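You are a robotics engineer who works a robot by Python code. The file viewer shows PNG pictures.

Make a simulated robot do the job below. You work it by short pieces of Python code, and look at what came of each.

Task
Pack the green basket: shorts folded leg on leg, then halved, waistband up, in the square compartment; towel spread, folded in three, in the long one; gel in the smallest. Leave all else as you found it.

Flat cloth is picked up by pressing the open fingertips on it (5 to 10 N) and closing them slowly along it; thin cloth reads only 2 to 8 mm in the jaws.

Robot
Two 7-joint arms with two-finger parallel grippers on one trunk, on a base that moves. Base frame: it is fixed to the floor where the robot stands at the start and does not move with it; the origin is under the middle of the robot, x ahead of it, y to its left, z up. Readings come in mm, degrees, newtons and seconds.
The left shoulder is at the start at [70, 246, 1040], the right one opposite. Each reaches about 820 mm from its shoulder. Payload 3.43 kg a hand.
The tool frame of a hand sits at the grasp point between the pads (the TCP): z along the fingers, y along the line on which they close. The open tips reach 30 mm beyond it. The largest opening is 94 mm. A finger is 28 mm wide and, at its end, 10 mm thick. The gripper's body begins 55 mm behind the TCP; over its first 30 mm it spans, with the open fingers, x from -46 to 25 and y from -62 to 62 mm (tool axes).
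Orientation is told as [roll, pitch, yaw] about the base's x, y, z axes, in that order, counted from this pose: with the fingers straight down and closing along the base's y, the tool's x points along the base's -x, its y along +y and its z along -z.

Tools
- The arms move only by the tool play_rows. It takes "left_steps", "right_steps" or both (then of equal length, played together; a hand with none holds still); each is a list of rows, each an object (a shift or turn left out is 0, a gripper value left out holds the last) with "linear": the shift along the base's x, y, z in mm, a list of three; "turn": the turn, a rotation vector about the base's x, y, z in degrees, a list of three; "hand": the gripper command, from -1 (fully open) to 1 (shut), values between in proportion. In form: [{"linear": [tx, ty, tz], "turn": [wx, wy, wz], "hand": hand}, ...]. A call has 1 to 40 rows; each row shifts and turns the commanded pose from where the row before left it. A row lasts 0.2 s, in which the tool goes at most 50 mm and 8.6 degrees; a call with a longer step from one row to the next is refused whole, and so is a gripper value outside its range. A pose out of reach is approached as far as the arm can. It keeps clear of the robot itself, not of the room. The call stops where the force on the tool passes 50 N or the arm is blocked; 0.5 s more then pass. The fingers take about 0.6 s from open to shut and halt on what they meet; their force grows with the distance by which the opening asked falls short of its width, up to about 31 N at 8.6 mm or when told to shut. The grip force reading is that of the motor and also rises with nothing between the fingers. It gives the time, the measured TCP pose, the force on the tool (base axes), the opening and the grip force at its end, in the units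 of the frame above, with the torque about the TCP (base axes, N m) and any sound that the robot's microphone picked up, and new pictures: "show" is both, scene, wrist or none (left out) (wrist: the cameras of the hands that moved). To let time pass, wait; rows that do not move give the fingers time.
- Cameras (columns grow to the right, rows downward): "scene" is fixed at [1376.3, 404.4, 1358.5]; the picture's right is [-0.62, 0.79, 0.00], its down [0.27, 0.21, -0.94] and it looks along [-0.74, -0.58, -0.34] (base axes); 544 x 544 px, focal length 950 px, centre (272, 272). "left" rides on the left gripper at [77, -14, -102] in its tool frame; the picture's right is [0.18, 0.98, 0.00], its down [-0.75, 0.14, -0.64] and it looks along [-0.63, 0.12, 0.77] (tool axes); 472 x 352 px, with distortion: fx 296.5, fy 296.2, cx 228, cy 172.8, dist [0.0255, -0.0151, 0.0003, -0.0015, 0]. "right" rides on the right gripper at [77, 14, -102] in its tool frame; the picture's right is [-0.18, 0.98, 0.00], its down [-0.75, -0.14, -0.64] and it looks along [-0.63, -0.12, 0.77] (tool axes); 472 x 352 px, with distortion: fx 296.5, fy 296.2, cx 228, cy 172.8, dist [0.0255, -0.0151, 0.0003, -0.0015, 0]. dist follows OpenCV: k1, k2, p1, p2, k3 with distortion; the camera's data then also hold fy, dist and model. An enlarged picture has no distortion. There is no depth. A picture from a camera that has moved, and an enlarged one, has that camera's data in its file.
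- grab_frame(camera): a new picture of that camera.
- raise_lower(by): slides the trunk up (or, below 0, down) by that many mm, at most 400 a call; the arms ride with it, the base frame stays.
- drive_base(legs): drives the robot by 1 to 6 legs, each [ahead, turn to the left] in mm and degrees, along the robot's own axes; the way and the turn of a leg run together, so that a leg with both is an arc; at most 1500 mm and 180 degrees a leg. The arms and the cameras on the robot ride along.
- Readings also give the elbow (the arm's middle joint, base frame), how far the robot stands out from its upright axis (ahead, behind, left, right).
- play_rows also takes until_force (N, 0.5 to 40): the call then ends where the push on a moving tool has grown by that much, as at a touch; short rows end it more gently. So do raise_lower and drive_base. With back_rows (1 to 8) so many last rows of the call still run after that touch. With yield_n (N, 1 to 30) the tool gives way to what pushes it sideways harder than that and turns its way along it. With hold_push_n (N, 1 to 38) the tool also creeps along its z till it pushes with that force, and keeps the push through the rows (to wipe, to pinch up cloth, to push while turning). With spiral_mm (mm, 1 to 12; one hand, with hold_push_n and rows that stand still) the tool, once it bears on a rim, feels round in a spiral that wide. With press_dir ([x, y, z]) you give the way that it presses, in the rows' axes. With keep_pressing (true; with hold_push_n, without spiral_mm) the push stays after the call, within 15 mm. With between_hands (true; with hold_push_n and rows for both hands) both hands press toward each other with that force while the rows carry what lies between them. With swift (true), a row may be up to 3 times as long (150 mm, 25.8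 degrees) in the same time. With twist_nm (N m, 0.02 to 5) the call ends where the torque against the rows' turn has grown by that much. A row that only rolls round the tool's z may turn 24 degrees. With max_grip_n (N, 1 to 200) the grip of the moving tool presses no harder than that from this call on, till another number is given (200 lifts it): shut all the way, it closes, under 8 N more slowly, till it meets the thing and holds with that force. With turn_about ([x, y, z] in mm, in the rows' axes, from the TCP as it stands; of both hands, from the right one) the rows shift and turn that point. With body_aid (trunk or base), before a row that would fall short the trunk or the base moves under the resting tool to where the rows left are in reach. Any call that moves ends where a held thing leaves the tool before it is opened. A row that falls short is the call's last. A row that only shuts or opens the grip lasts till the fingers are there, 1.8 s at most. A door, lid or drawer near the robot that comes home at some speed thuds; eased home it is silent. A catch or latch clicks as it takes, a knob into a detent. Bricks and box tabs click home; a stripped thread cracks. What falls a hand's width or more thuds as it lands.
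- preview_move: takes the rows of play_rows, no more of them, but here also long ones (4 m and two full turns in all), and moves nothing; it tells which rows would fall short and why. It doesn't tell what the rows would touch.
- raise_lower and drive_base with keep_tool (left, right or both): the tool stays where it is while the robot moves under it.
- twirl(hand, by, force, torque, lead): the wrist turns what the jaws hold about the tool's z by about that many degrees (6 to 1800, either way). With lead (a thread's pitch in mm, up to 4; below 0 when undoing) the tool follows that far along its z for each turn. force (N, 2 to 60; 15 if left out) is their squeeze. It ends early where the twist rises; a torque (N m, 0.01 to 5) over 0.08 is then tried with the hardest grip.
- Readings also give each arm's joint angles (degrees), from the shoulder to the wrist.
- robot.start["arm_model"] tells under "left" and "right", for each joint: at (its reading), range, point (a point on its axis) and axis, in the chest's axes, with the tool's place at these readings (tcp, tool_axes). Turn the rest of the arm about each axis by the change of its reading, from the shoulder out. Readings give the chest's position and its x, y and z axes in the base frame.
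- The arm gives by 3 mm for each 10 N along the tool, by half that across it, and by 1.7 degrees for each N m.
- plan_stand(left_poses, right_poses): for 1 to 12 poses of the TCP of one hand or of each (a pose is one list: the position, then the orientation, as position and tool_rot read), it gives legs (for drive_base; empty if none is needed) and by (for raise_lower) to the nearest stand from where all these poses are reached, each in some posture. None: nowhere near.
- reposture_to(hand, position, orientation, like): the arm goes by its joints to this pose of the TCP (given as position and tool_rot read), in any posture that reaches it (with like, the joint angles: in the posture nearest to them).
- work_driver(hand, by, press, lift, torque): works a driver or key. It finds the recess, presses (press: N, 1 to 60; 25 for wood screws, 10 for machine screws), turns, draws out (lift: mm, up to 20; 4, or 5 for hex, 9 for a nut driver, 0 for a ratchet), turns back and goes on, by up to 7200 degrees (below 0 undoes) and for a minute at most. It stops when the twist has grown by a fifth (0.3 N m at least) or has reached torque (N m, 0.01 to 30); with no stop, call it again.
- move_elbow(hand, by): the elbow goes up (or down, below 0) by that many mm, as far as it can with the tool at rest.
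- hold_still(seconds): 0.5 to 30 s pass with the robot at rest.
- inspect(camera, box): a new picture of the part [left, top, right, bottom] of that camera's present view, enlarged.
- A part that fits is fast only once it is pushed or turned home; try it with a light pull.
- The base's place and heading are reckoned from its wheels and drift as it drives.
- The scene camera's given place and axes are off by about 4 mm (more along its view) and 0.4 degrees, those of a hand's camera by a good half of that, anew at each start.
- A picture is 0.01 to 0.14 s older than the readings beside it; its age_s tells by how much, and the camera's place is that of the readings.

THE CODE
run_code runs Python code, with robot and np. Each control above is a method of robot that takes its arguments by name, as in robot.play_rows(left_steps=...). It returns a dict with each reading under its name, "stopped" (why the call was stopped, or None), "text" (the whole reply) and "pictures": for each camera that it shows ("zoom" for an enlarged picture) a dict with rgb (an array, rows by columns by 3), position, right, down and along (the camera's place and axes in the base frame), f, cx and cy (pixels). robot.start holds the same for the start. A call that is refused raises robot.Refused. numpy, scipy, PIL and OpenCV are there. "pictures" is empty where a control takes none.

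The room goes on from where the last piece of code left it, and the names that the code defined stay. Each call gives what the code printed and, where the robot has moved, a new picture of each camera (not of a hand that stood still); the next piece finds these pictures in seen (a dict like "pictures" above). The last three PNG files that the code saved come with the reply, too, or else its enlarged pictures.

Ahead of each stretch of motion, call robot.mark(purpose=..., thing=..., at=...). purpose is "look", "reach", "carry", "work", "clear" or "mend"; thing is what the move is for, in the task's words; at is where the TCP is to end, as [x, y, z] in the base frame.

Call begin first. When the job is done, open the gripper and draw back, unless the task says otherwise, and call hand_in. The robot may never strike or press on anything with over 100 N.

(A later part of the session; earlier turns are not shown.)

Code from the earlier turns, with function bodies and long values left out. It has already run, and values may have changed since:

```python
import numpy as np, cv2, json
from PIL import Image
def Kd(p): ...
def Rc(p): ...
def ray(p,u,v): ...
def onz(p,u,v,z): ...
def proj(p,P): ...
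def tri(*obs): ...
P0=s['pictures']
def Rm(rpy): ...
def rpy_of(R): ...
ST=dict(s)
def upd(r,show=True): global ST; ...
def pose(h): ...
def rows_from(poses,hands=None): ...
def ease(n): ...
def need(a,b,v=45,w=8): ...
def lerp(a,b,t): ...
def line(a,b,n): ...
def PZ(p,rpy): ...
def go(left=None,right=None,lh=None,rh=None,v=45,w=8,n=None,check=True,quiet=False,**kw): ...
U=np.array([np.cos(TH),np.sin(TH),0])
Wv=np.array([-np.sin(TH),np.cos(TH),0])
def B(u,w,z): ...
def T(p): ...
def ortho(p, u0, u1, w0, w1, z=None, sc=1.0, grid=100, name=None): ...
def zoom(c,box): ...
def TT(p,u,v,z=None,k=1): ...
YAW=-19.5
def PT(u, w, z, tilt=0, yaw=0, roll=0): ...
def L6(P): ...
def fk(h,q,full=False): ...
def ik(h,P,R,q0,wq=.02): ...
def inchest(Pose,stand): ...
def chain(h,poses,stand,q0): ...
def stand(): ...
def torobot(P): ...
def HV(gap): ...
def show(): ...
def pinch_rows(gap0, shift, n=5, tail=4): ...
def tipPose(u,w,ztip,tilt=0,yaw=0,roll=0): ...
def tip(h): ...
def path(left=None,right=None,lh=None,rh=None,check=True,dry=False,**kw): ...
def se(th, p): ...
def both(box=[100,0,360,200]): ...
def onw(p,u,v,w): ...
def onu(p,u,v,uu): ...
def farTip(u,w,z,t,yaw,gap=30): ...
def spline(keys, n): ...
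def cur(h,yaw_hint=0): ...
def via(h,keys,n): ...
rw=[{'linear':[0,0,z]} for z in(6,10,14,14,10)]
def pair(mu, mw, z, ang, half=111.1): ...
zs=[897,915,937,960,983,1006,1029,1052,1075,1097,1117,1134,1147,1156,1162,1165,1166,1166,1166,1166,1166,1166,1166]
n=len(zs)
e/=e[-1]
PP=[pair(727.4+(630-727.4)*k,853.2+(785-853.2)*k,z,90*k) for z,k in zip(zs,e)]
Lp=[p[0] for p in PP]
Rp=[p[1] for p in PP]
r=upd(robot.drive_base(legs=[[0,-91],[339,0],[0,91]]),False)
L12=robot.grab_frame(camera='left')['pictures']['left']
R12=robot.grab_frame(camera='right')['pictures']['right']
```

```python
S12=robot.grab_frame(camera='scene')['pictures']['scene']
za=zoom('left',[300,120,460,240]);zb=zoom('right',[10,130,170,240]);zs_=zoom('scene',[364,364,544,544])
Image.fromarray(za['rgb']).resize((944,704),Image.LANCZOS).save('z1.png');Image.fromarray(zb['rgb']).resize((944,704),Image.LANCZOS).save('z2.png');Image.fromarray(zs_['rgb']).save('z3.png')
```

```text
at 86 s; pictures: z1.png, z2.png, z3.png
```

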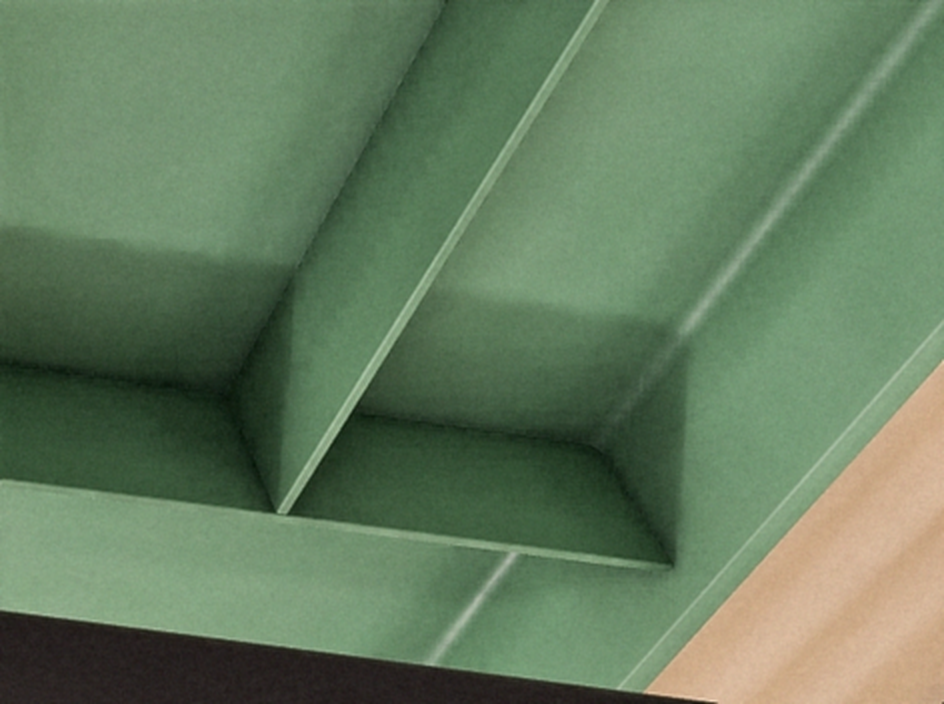

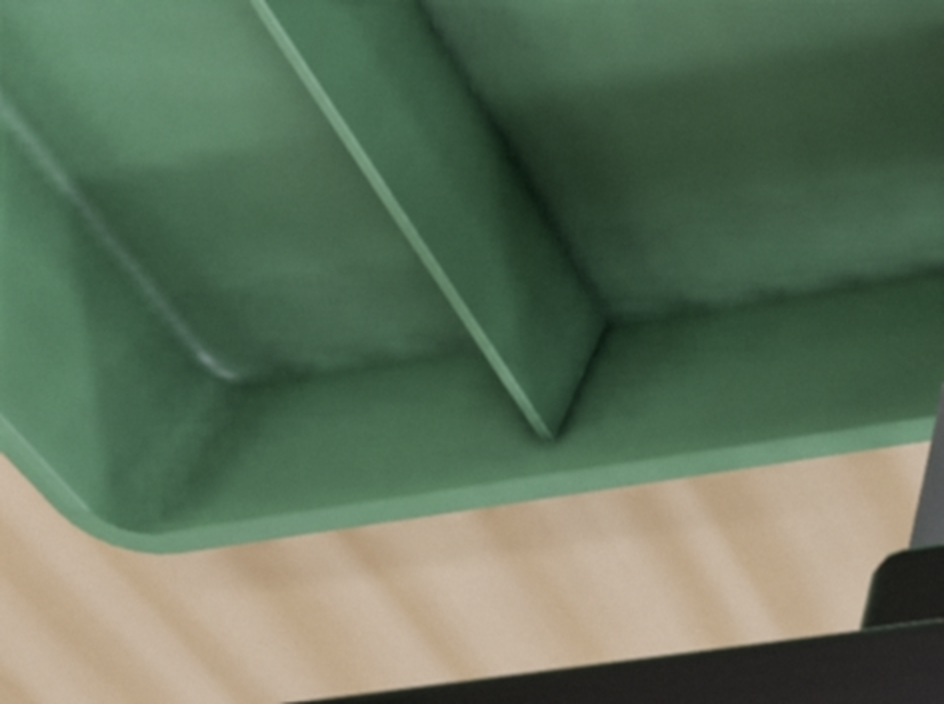

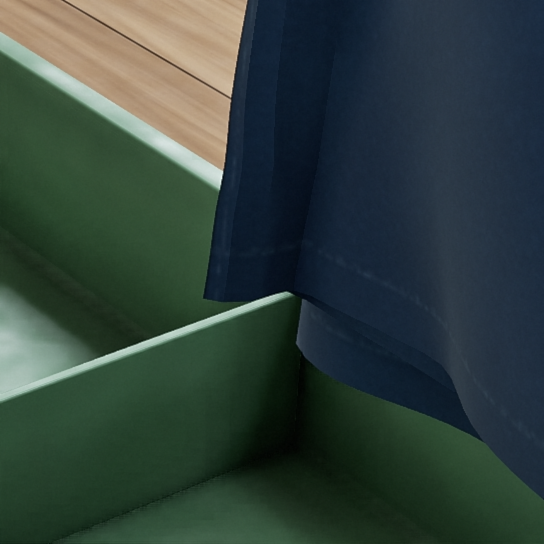

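```python
for zt in(862,866,870):
    a=T(onz(za,282/2,513/2,zt));b=T(onz(za,672/2,568/2,zt));c=T(onz(zb,550/2,438/2,zt))
    print(zt,'junction',a.round(1),'far end',b.round(1),'left end',c.round(1))
    print('   bottoms',onu(za,230/2,393/2,a[0]-2),onw(za,230/2,393/2,a[1]+2),onu(zb,607/2,322/2,c[0]-2))
print('floor pts',[TT(za,u,v,804,2) for u,v in[(230,393),(600,445),(0,362),(445,0)]],[TT(zb,u,v,804,2) for u,v in[(607,322),(235,382),(944,268),(420,0)]])
print('rim L',[TT(zb,u,v,879,2) for u,v in[(930,417),(930,441),(200,527),(200,551)]])
print('scene cam',S12['position'])
for px in[(205,298),(298,345),(480,438),(543,498)]: print(px,onu(zs_,*px,635),onu(zs_,*px,650))
print('finger tip by scene',onu(S12,506,229,632),tip('right'))
print('div near end',TT(P0['scene'],461,460,866))
```

```text
862 junction [920.6 234.2 862. ] far end [1066.2  228.6  862. ] left end [930.2 593.9 862. ]
   bottoms [918.6 236.  804.3] [918.4 236.2 804.6] [928.2 594.2 805.7]
866 junction [917.6 238.  866. ] far end [1061.9  232.5  866. ] left end [927.1 590.4 866. ]
   bottoms [915.6 239.8 808.9] [915.5 240.  809.2] [925.1 590.8 810.3]
870 junction [914.7 241.9 870. ] far end [1057.5  236.4  870. ] left end [923.9 587.  870. ]
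   bottoms [912.7 243.7 813.5] [912.6 243.9 813.8] [921.9 587.3 814.9]
floor pts [array([919., 236., 804.]), array([1065.,  232.,  804.]), array([832., 238., 804.]), array([921., 400., 804.])] [array([929., 596., 804.]), array([1072.,  592.,  804.]), array([807., 598., 804.]), array([925., 464., 804.])]
rim L [array([799., 597., 879.]), array([803., 607., 879.]), array([1046.,  592.,  879.]), array([1053.,  602.,  879.])]
scene cam [1376.3  404.4 1358.5]
(205, 298) [635.  279.6 896.7] [650.  295.6 909.8]
(298, 345) [635.  319.7 901.7] [650.  334.5 914.7]
(480, 438) [635.  389.9 910.1] [650.  402.7 922.9]
(543, 498) [635.  413.  904.7] [650.  425.1 917.6]
finger tip by scene [ 632.   341.9 1136.5] [ 626.8  322.5 1135.5]
div near end [573. 254. 866.]
at 86 s; pictures: none, as the robot has not moved
```

```python
O=np.zeros(3)
def B(u,w,z): return O+U*u+Wv*w+np.array([0,0,z])
def Td(p): p=np.array(p,float); return np.array([p@U,p@Wv,p[2]])
def T(p): return Td(np.array(p,float)-O)
def rereg(obs,ref,dyaw):
    # the point seen at table coords obs is to read ref; the frame turns by dyaw
    global O,U,Wv,YAW
    P=B(obs[0],obs[1],0);YAW+=dyaw;t=np.radians(YAW)
    U=np.array([np.cos(t),np.sin(t),0]);Wv=np.array([-np.sin(t),np.cos(t),0]);O=P-U*ref[0]-Wv*ref[1]
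def onw(p,u,v,w):
    o,r=ray(p,u,v);o=T(o);r=Td(r);return (o+r*(w-o[1])/r[1]).round(1)
def onu(p,u,v,uu):
    o,r=ray(p,u,v);o=T(o);r=Td(r);return (o+r*(uu-o[0])/r[0]).round(1)
def show():
    for h in('left','right'):
        print(' ',h,'T',T(ST[h+'_position']).round(1),'F',Td(ST[h+'_wrist_force']).round(1),'gap',ST[h+'_finger_gap'],'grip',ST[h+'_finger_force'],'q',np.round(ST[h+'_joint angles']))
_ortho=ortho
def ortho(p,*a,**k):
    q=dict(p);q['position']=np.array(p['position'])-O;return _ortho(q,*a,**k)
rereg((919,236),(915,252),-1.55)
print(stand());show()
ortho(L12,500,1100,150,700,z=879,sc=1.2,grid=50,name='o1.png');ortho(R12,500,1100,150,700,z=879,sc=1.2,grid=50,name='o2.png')
prof=[(628,1122),(628,1098),(628,1073),(631,1052),(641,1037),(657,1026),(675,1016),(693,1004),(711,989),(729,973),(747,956),(765,939),(783,922),(801,905),(819,888),(836,871),(852,855),(865,841),(874,831),(878,826)]
Lp=[tipPose(u,561,z,0,-90) for u,z in prof];Rp=[tipPose(u,339.5,z,0,90) for u,z in prof]
path(Lp,Rp,dry=True)
```

```text
[ 254.3  484.2   -0.2 1191. ]
  left T [ 622.1  553.1 1166. ] F [-0.1 -0.7 -1. ] gap 3.8 grip 31.6 q [ 138.   33.   71.  115.  -20. -100.   14.]
  right T [ 620.6  330.5 1165.5] F [ 0.3  1.9 -0.2] gap 5.1 grip 30.9 q [  97.   50.  112.  123.  -14. -143.   44.]
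rows 20 max 25.0 0.4 every row is in reach
at 86 s; pictures: scene, o1.png, o2.png
```

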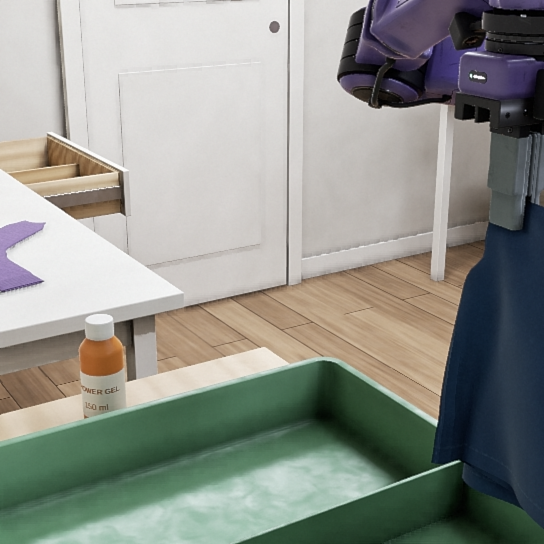

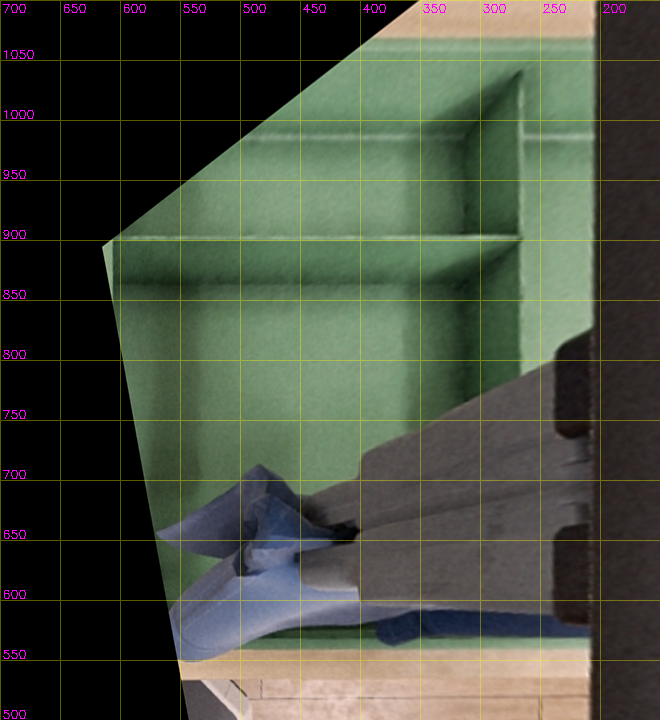

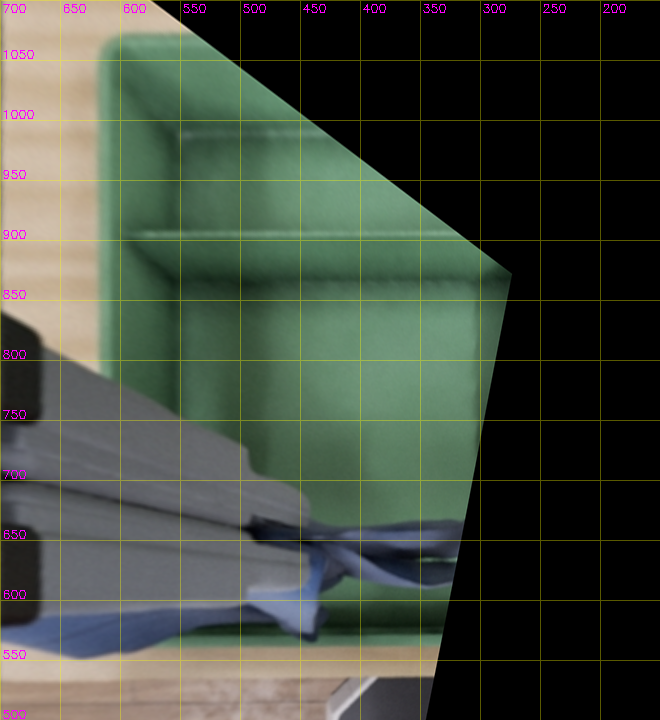

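```python
prof=[(634,1127),(642,1108),(642,1084),(641,1060),(645,1042),(657,1030),(673,1020),(690,1010),(706,999),(720,988)]
Lp=[tipPose(u,561,z,0,-90) for u,z in prof];Rp=[tipPose(u,339,z,0,90) for u,z in prof]
robot.mark(purpose='carry',thing='shorts',at=[float(x) for x in B(878,561,856)])
r=path(Lp,Rp)
```

```text
t 88.6 stopped None
  left T [ 719.5  561.2 1018.2] F [ 0.5 -0.5 -1.1] gap 3.8 grip 30.8 q [116.  29.  64. 104. -45. -87.   2.]
  right T [ 720.   339.5 1018. ] F [-0.1  1.4 -0.6] gap 5.1 grip 31.4 q [  70.   42.  115.  109.  -51. -133.   22.]
at 89 s; pictures: scene, right, left
```

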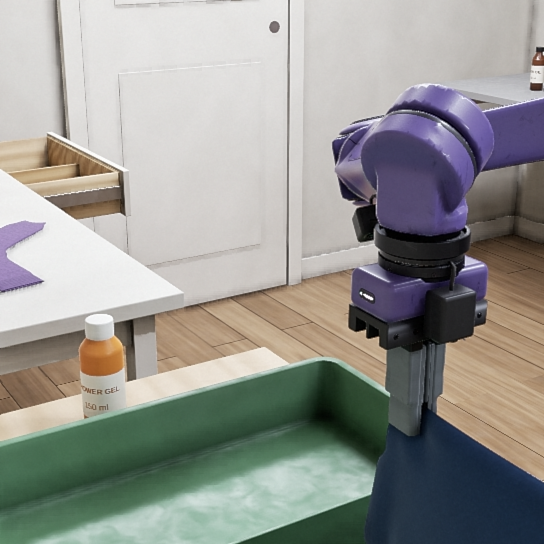

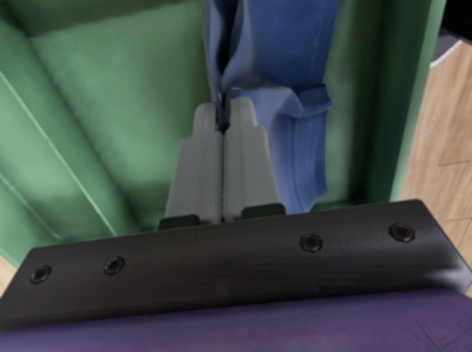

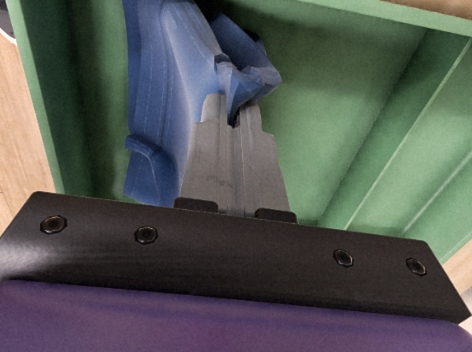

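```python
L13=seen['left'];R13=seen['right']
ortho(L13,520,950,200,650,z=810,sc=1.8,grid=50,name='o1.png');ortho(R13,520,950,200,650,z=810,sc=1.8,grid=50,name='o2.png')
za=zoom('left',[100,0,340,180]);Image.fromarray(za['rgb']).resize((944,704),Image.LANCZOS).save('z1.png')
```

```text
at 89 s; pictures: o1.png, o2.png, z1.png
```

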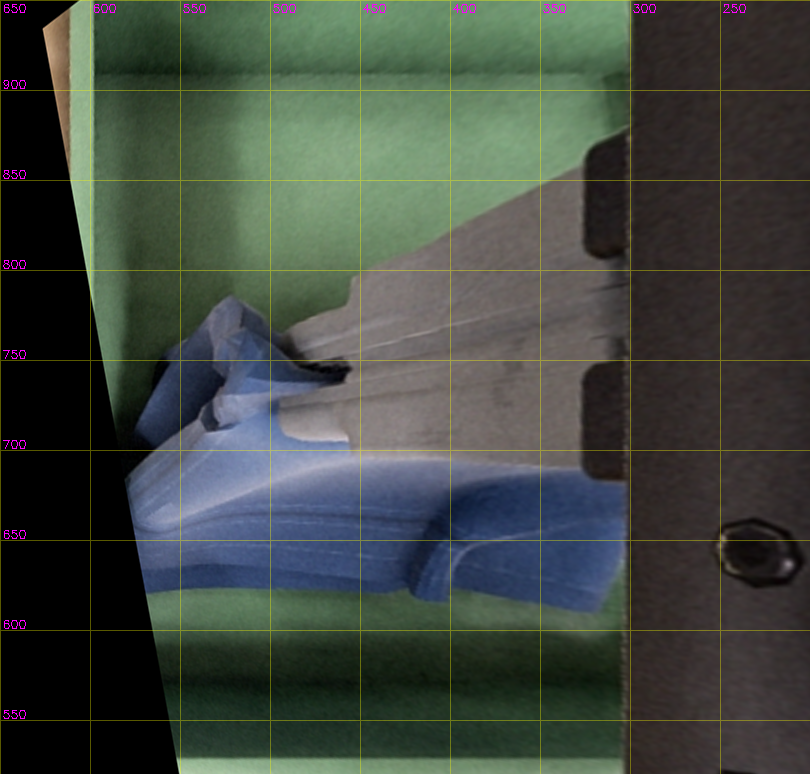

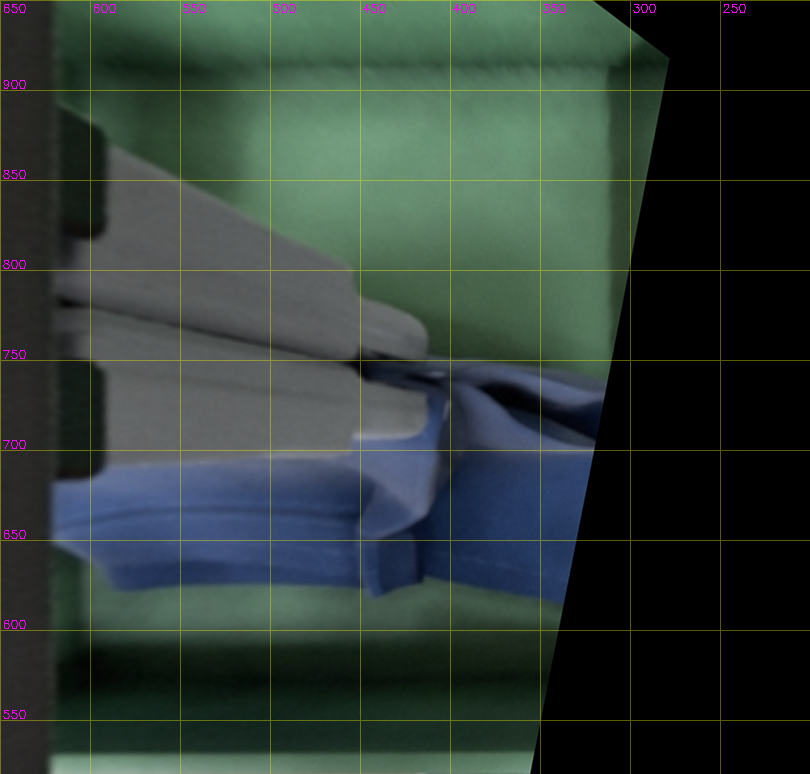

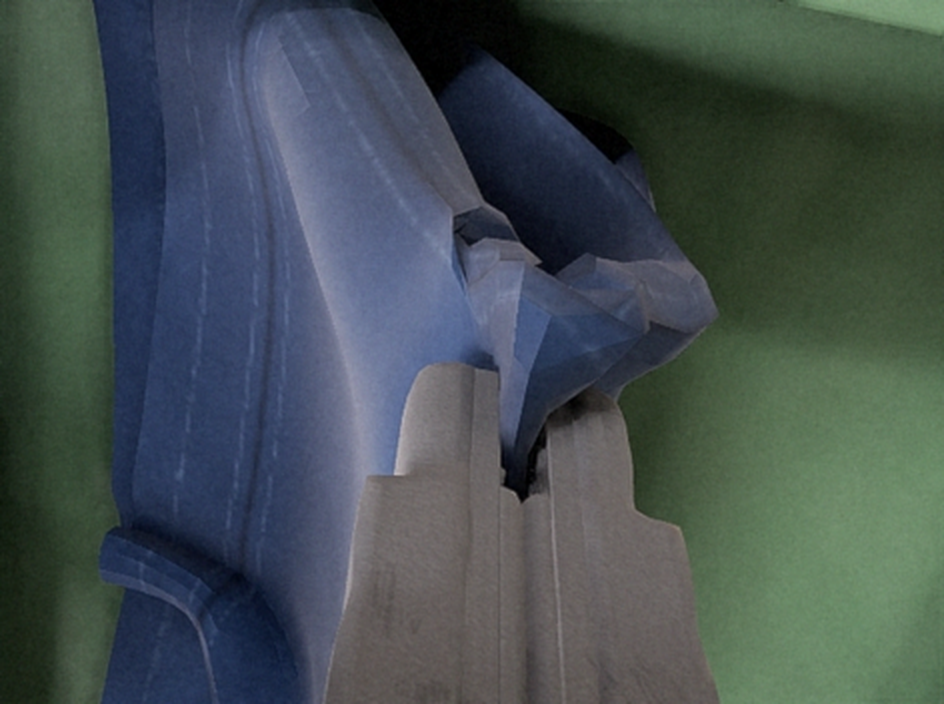

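```python
prof=[(728,980),(743,965),(759,949),(775,932),(791,915),(807,897),(822,879),(836,862),(849,846),(860,834),(867,827),(870,824)]
Lp=[tipPose(u,560,z,0,-90) for u,z in prof];Rp=[tipPose(u,338,z,0,90) for u,z in prof]
r=path(Lp,Rp)
za,zb=both([60,0,420,260])
```

```text
t 92.1 stopped None
  left T [869.2 560.1 855.7] F [-1.2 -1.   3. ] gap 3.8 grip 31.3 q [ 87.   7.  63.  49. -51. -80. -27.]
  right T [869.1 338.3 856.2] F [-0.8  1.5  2.6] gap 5.1 grip 30.8 q [  60.   16.  121.   57.  -90. -110.  -23.]
at 92 s; pictures: scene, right, left, z1.png
```

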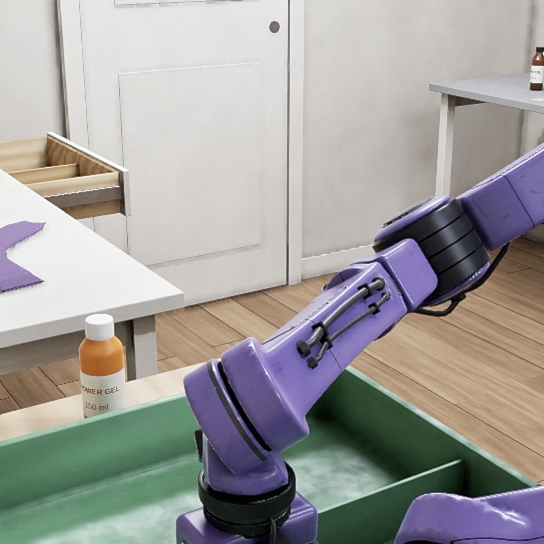

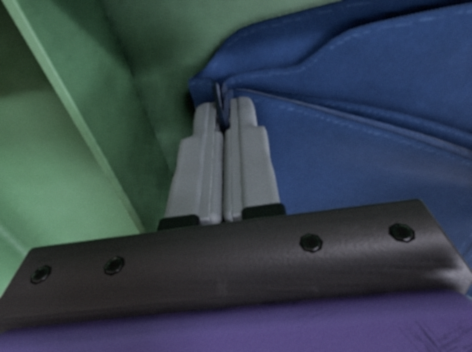

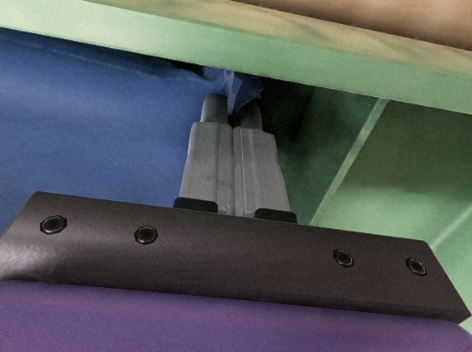

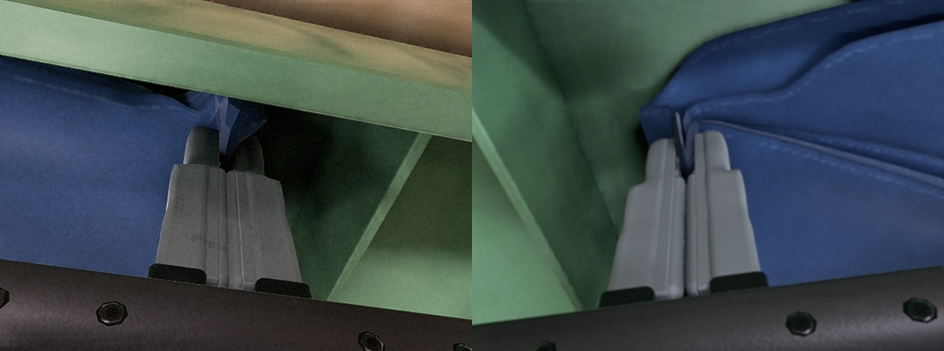

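```python
seq=[(869,828,16),(869,830,28),(871,834,28),(876,842,28),(880,858,28),(878,885,28),(868,920,40),(850,958,60),(828,995,80),(802,1030,94),(775,1060,94),(752,1082,94),(740,1092,94)]
k=np.r_[np.zeros(6),np.linspace(0,1,8)[1:]]
Lp=[tipPose(u,560+25*a,z,0,-90) for (u,z,g),a in zip(seq,k)];Rp=[tipPose(u,338-50*a,z,0,90) for (u,z,g),a in zip(seq,k)]
hv=[HV(x[2]) for x in seq]
robot.mark(purpose='clear',thing='shorts',at=[float(x) for x in Lp[-1][0]])
r=path(Lp,Rp,hv,hv)
L14=robot.grab_frame(camera='left')['pictures']['left'];R14=robot.grab_frame(camera='right')['pictures']['right']
ortho(L14,520,950,200,650,z=815,sc=1.8,grid=50,name='o1.png');ortho(R14,520,950,200,650,z=815,sc=1.8,grid=50,name='o2.png')
```

```text
t 95.4 stopped None
  left T [ 741.6  584.9 1119.9] F [-0.2 -0.2  0.2] gap 93.4 grip 0.1 q [ 124.   31.   68.   97.  -31. -101.    1.]
  right T [ 740.8  287.4 1119.7] F [0.1 0.4 0.7] gap 93.8 grip 0.1 q [  88.   47.  111.  102.  -32. -141.   20.]
at 95 s; pictures: scene, right, left, o1.png, o2.png
```

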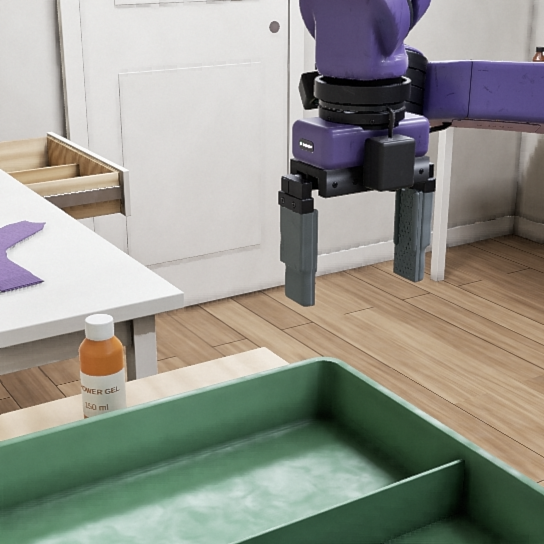

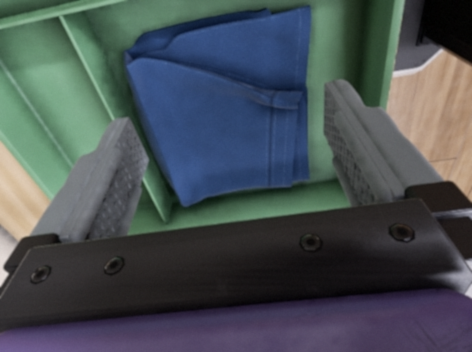

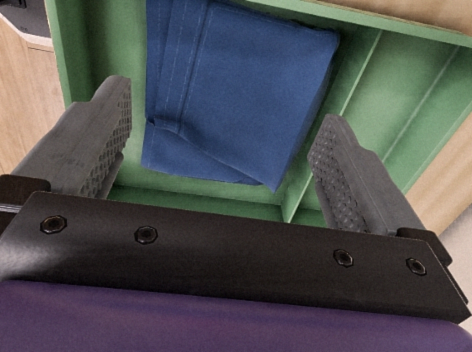

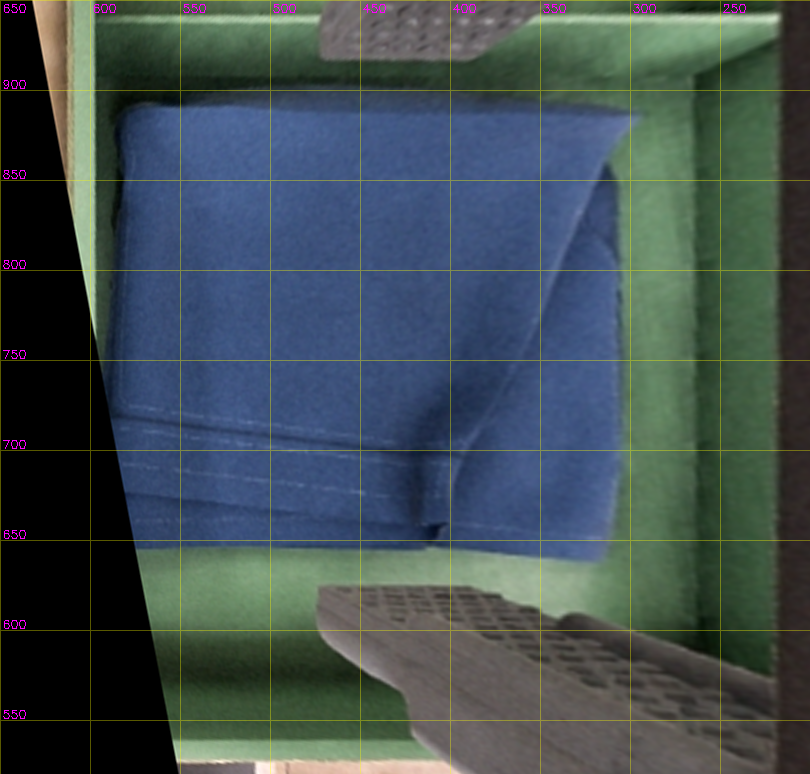

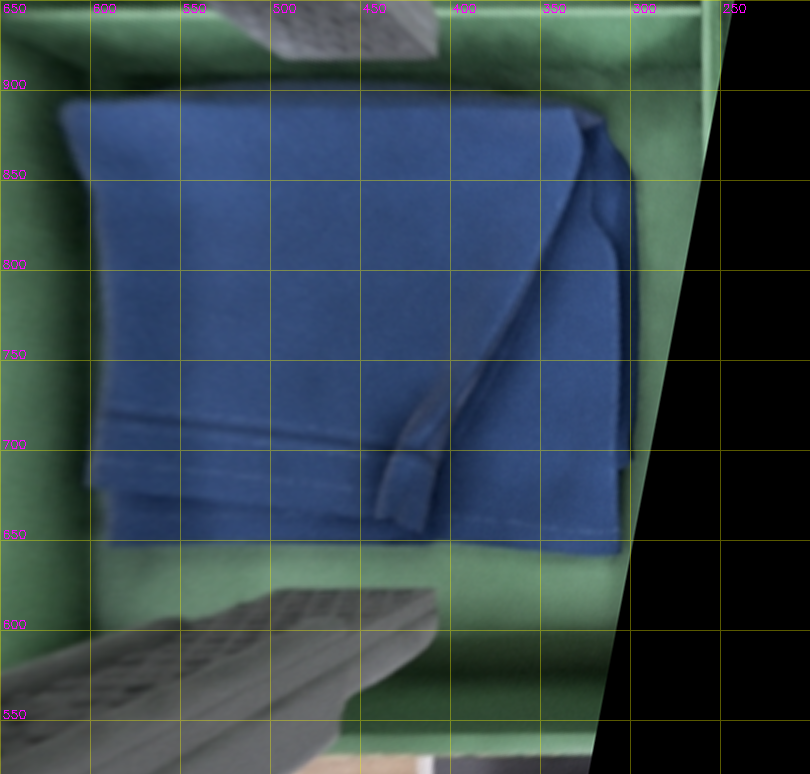

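```python
za=zoom('left',[125,0,365,200]);zb=zoom('right',[100,0,340,215])
Image.fromarray(za['rgb']).resize((944,704),Image.LANCZOS).save('z1.png');Image.fromarray(zb['rgb']).resize((944,704),Image.LANCZOS).save('z2.png')
def TR(*o):
    X,e=tri(*o);return T(X).round(1),e
print('fold corner outer',TR((L14,275,191),(R14,127,66)))
print('fold corner spine',TR((L14,338,33),(R14,183,206)))
print('hem corner',TR((L14,141,166),(R14,309,5)))
print('curl',TR((L14,152,121),(R14,297,107)))
```

```text
fold corner outer (array([876.3, 325. , 844.3]), [0.6, 0.6])
fold corner spine (array([878.7, 587.5, 841.6]), [2.1, 2.1])
hem corner (array([639.2, 307.4, 806.2]), [1.9, 1.9])
curl (array([663.4, 425.4, 840.8]), [3.0, 3.0])
at 95 s; pictures: z1.png, z2.png
```

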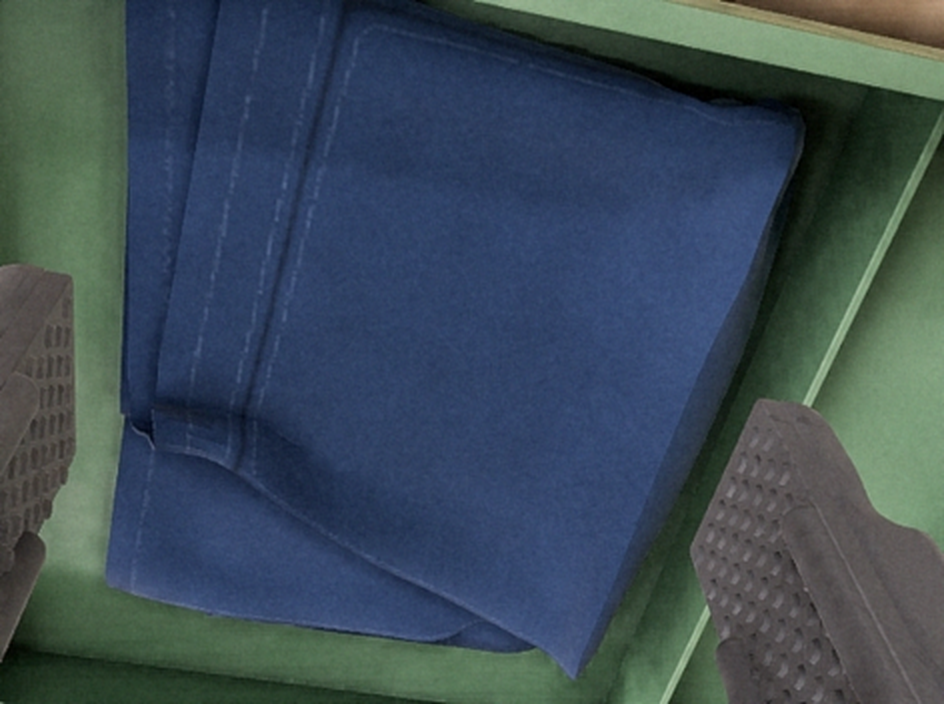

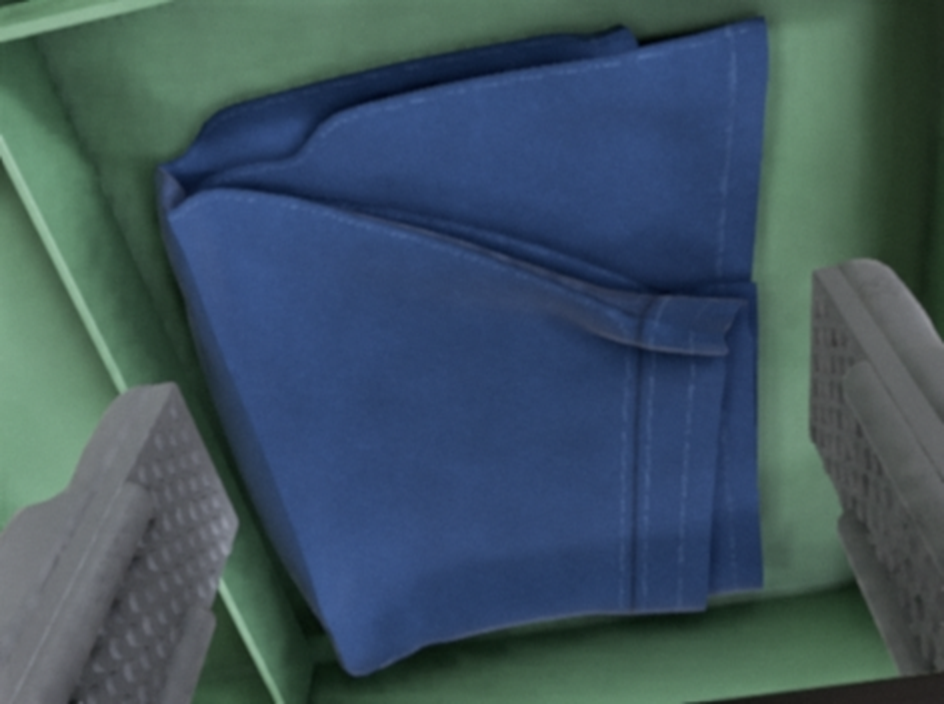

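```python
robot.mark(purpose='reach',thing='towel',at=[float(x) for x in B(850,1300,900)])
r=upd(robot.drive_base(legs=[[36,90],[670,0],[36,-90]]),False);print(r['stopped'],stand());show()
r=go(left=PT(800,1440,1130,0,-90),right=PT(800,1130,1130,0,90),quiet=True);show()
```

```text
None [ 281.6 1204.     2.4 1191.1]
  left T [ 768.5 1325.2 1119.9] F [-0.1  0.6 -0.2] gap 93.4 grip 0.0 q [ 125.   31.   68.   97.  -30. -101.    0.]
  right T [ 781.1 1028.2 1119.8] F [-0.1  0.3  0.7] gap 93.8 grip 0.0 q [  89.   47.  110.  102.  -32. -141.   20.]
  left T [ 799.6 1439.8 1130.1] F [-0.7  0.1 -0.3] gap 93.4 grip 0.1 q [ 125.   44.   65.   93.  -30. -109.  -14.]
  right T [ 800.4 1130.1 1130.1] F [0.  0.  0.2] gap 93.8 grip 0.0 q [  93.   28.  107.   89.  -34. -139.   27.]
at 108 s; pictures: scene, right, left
```

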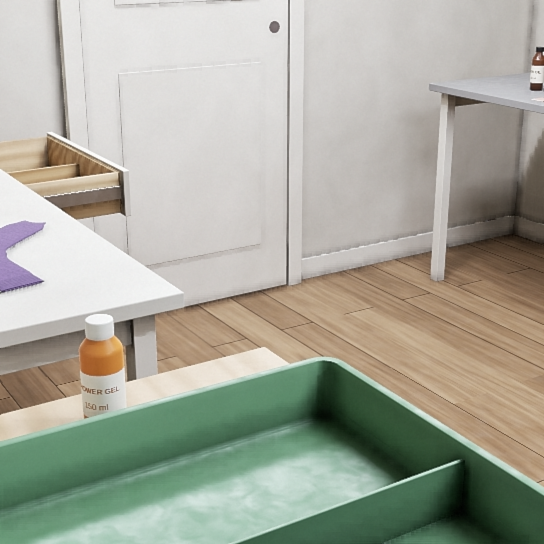

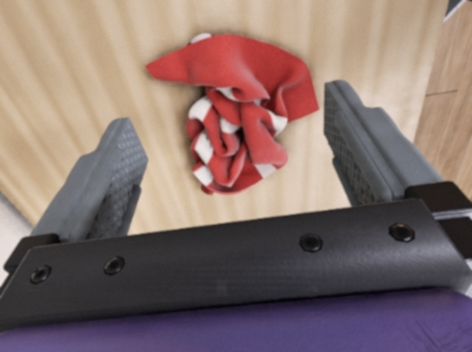

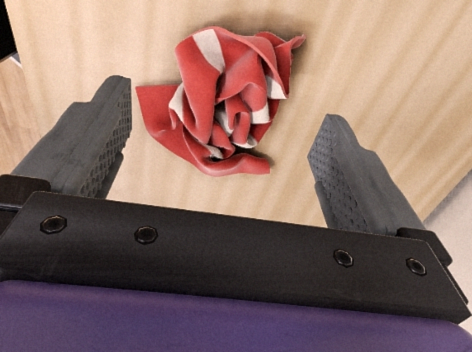

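```python
L15=seen['left'];R15=seen['right']
za=zoom('left',[115,15,325,185]);zb=zoom('right',[125,25,335,200])
Image.fromarray(za['rgb']).resize((1180,880),Image.LANCZOS).save('z1.png');Image.fromarray(zb['rgb']).resize((1180,880),Image.LANCZOS).save('z2.png')
a=ortho(L15,480,1050,1050,1650,z=802,sc=1.3,grid=50,name='o1.png');b=ortho(R15,480,1050,1050,1650,z=802,sc=1.3,grid=50,name='o2.png')
Image.fromarray(np.hstack([np.array(Image.open('o1.png')),np.array(Image.open('o2.png'))])).save('o3.png')
import os;os.remove('o1.png');os.remove('o2.png')
```

```text
at 108 s; pictures: z1.png, z2.png, o3.png
```

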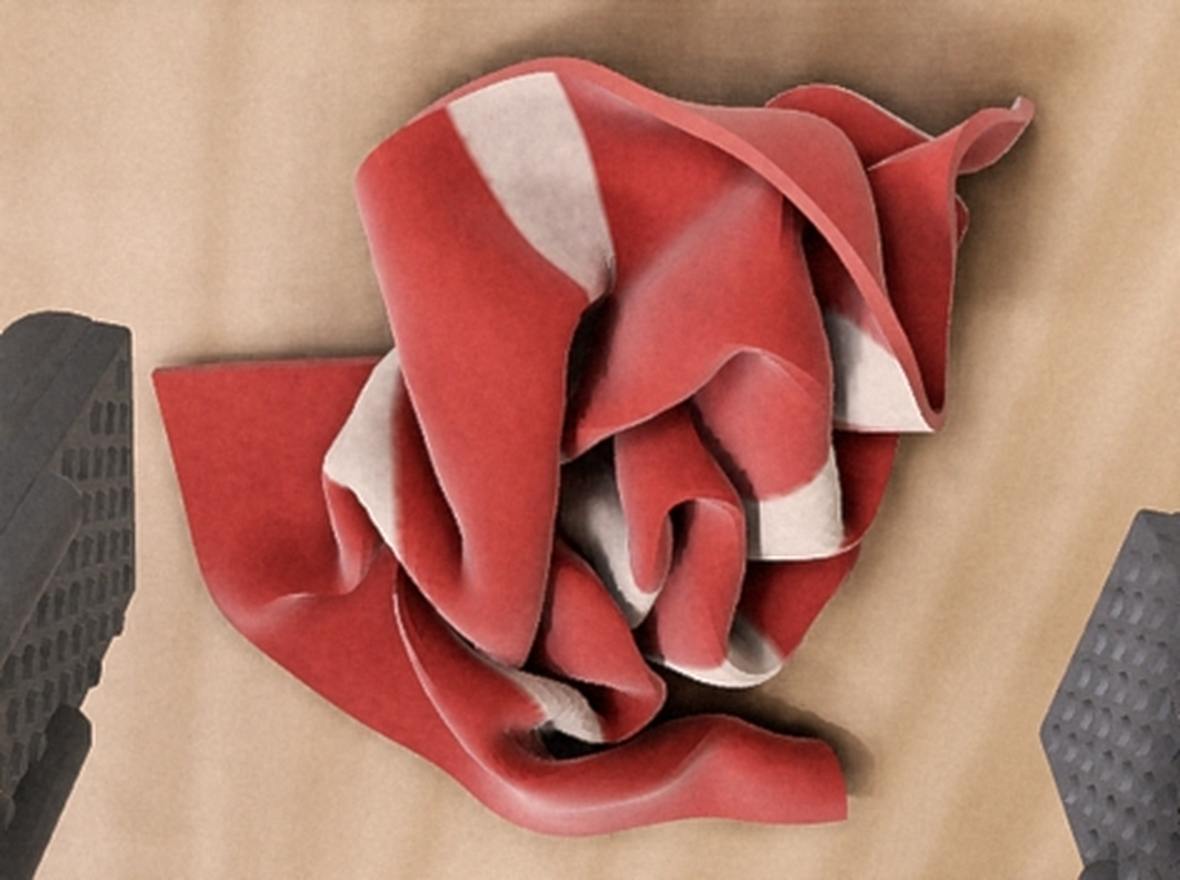

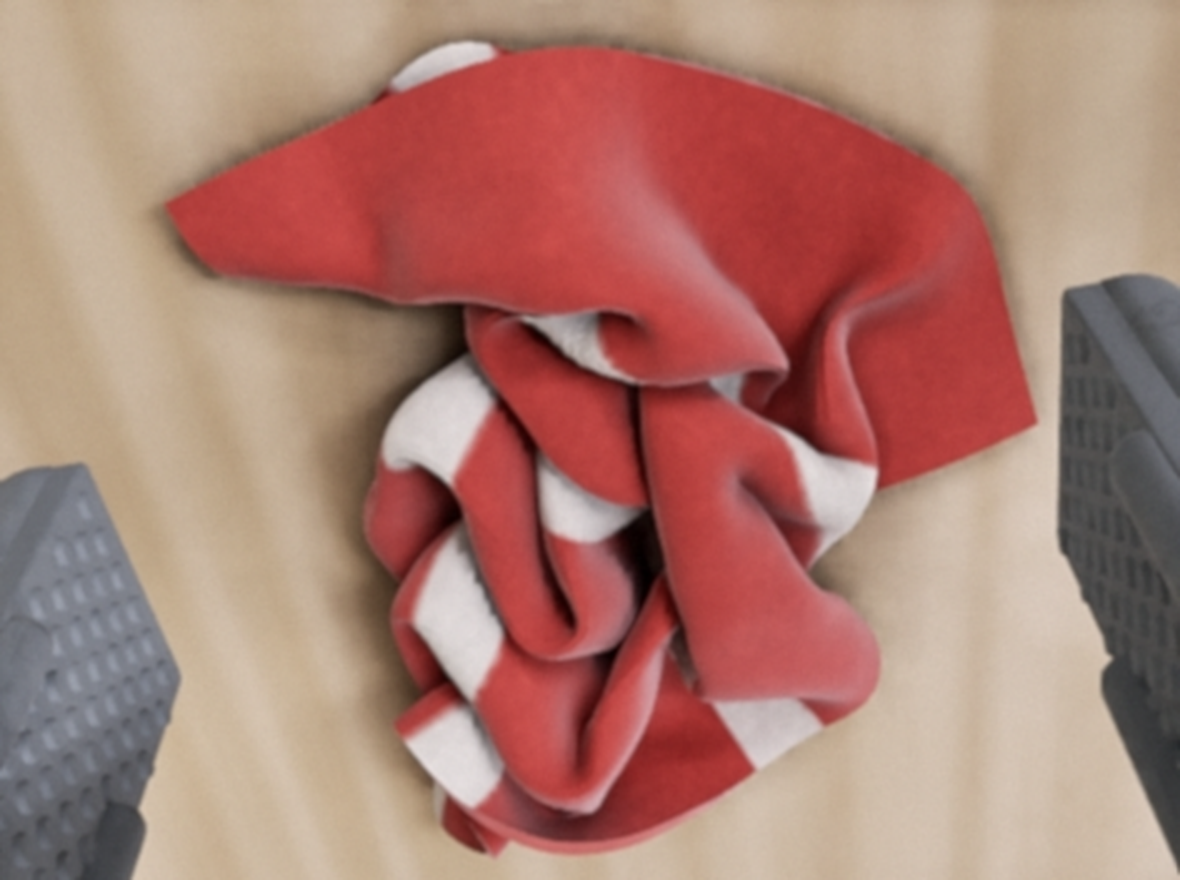

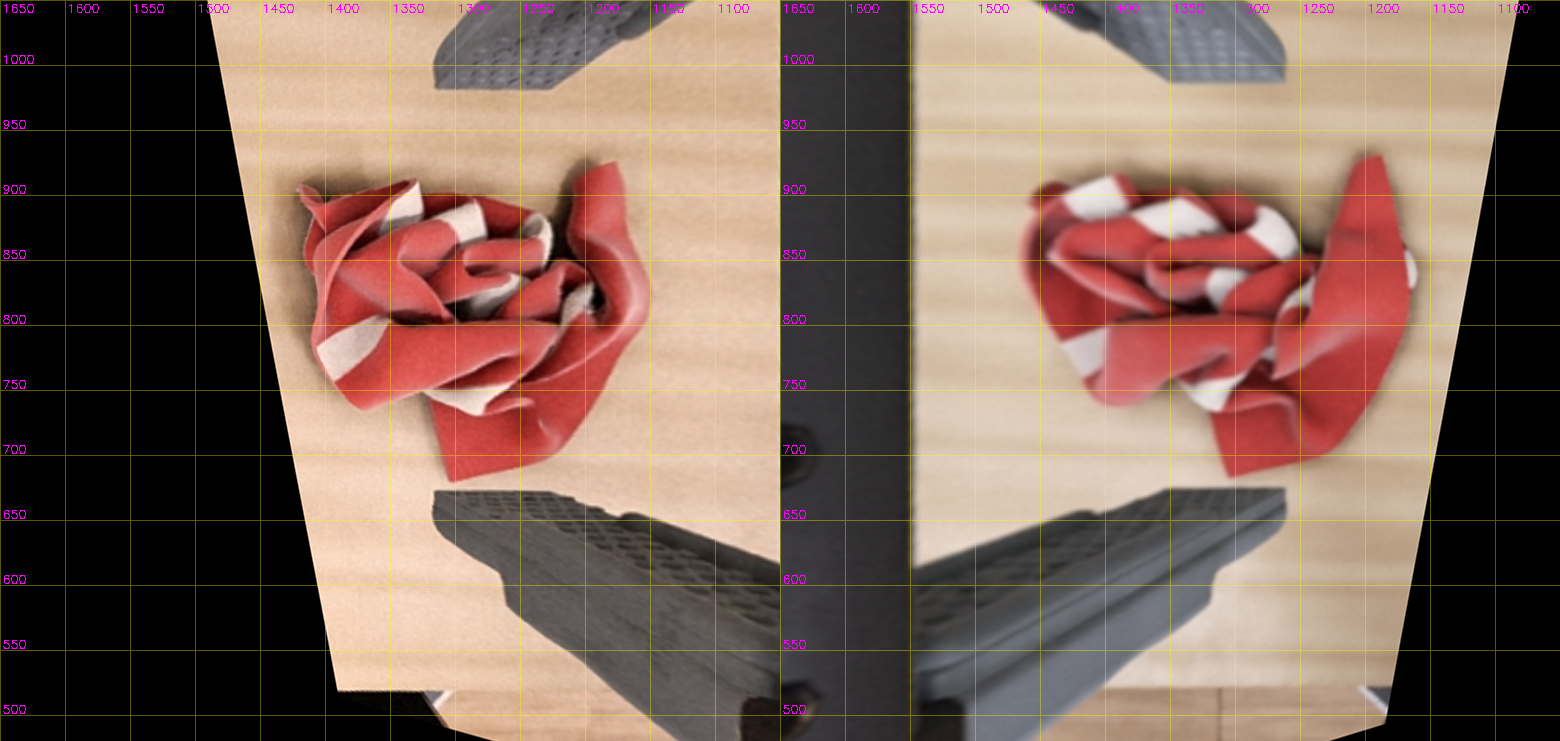

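```python
def Z(p,u,v,k=2.5): return (p,u/k,v/k)
for nm,a,b in [('A',(153,372),(1037,423)),('B',(847,820),(165,206)),('Bfold',(838,752),(215,274)),('white tip',(323,470),(877,464)),('edge bend',(225,615),(965,190)),('edge hump',(560,835),(610,48)),('stripe end',(553,72),(757,770)),('stripe end2',(447,105),(823,724)),('far corner',(1020,100),(495,856)),('tipfold',(935,430),(397,725))]:
    print(nm,TR(Z(za,*a),Z(zb,*b)))
print('table edge',[TT(L15,u,v,800) for u,v in[(8,10),(20,60)]],[TT(R15,u,v,800) for u,v in[(446,10),(415,150)]])
zc=zoom('left',[215,135,295,190]);zd=zoom('right',[135,25,225,100])
Image.fromarray(zc['rgb']).resize((944,704),Image.LANCZOS).save('z1.png');Image.fromarray(zd['rgb']).resize((944,704),Image.LANCZOS).save('z2.png')
```

```text
A (array([ 681.4, 1304.4,  805.2]), [0.8, 0.8])
B (array([ 924.7, 1184.2,  815.3]), [1.4, 1.4])
Bfold (array([ 917.6, 1207.8,  808.6]), [3.4, 3.4])
white tip (array([ 735.3, 1295.3,  829.4]), [0.9, 0.9])
edge bend (array([ 703.4, 1224.6,  807. ]), [0.4, 0.4])
edge hump (array([ 810. , 1165.1,  823.4]), [13.6, 13.6])
stripe end (array([ 784.6, 1412.8,  828.6]), [0.9, 0.9])
stripe end2 (array([ 759.5, 1399.3,  824.6]), [0.8, 0.8])
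far corner (array([ 890.1, 1429.9,  837.7]), [4.9, 4.9])
tipfold (array([ 898.7, 1349.7,  852.1]), [1.4, 1.4])
table edge [array([ 519., 1378.,  800.]), array([ 518., 1312.,  800.])] [array([ 521., 1192.,  800.]), array([ 512., 1421.,  800.])]
at 108 s; pictures: z1.png, z2.png
```

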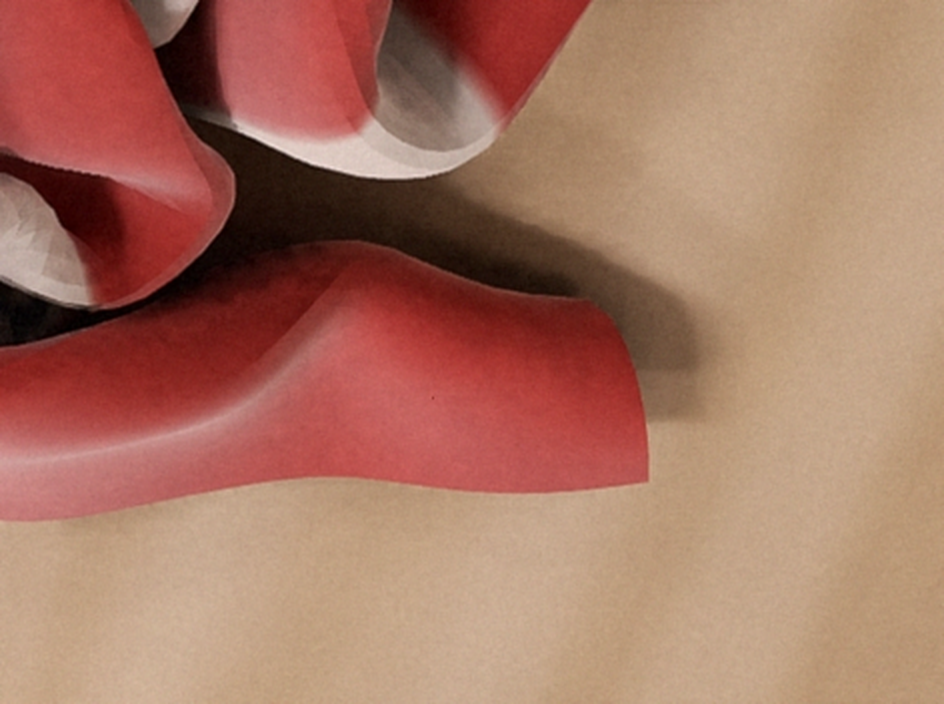

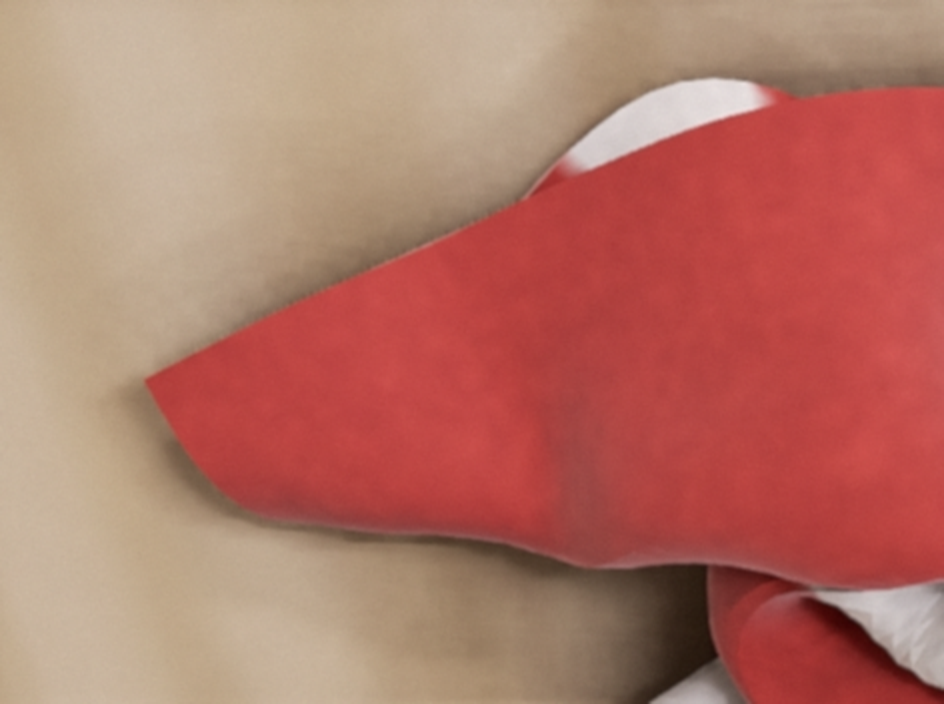

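```python
robot.mark(purpose='reach',thing='towel',at=[float(x) for x in B(706,1293,833)])
r=upd(robot.drive_base(legs=[[120,-2.4]]),False);print(r['stopped'],stand());show()
n=15
Lp=via('left',[(760,1345,1010,0,-82),(706,1293,915,0,-78)],n)
Rp=via('right',[(915,1160,1030,0,150,3),(914,1184,905,0,189,7)],n)
path(Lp,Rp,dry=True)
r=path(Lp,Rp,HV(30),HV(34))
za=zoom('left',[140,10,340,160]);zb=zoom('right',[140,10,340,160])
Image.fromarray(za['rgb']).resize((944,704),Image.LANCZOS).save('z1.png');Image.fromarray(zb['rgb']).resize((944,704),Image.LANCZOS).save('z2.png')
```

```text
None [ 399.9 1207.4   -0.1 1190.7]
  left T [ 930.1 1419.7 1129. ] F [0.3 0.3 0.3] gap 93.4 grip 0.0 q [ 125.   44.   65.   93.  -31. -109.  -14.]
  right T [ 917.2 1110.  1129. ] F [0.5 0.3 0.3] gap 93.8 grip 0.0 q [  93.   29.  107.   89.  -34. -139.   27.]
rows 15 max 27.1 7.3 every row is in reach
t 113.5 stopped None
  left T [ 704.1 1292.8  916.1] F [-0.1  0.2 -0.1] gap 30.4 grip 0.0 q [112.  32.  54. 136. -74. -71.  41.]
  right T [ 911.9 1184.3  906. ] F [-0.5  0.4  0.9] gap 34.2 grip 0.0 q [  51.   15.  124.   87.  -83. -124.  -90.]
at 114 s; pictures: scene, right, left, z1.png, z2.png
```

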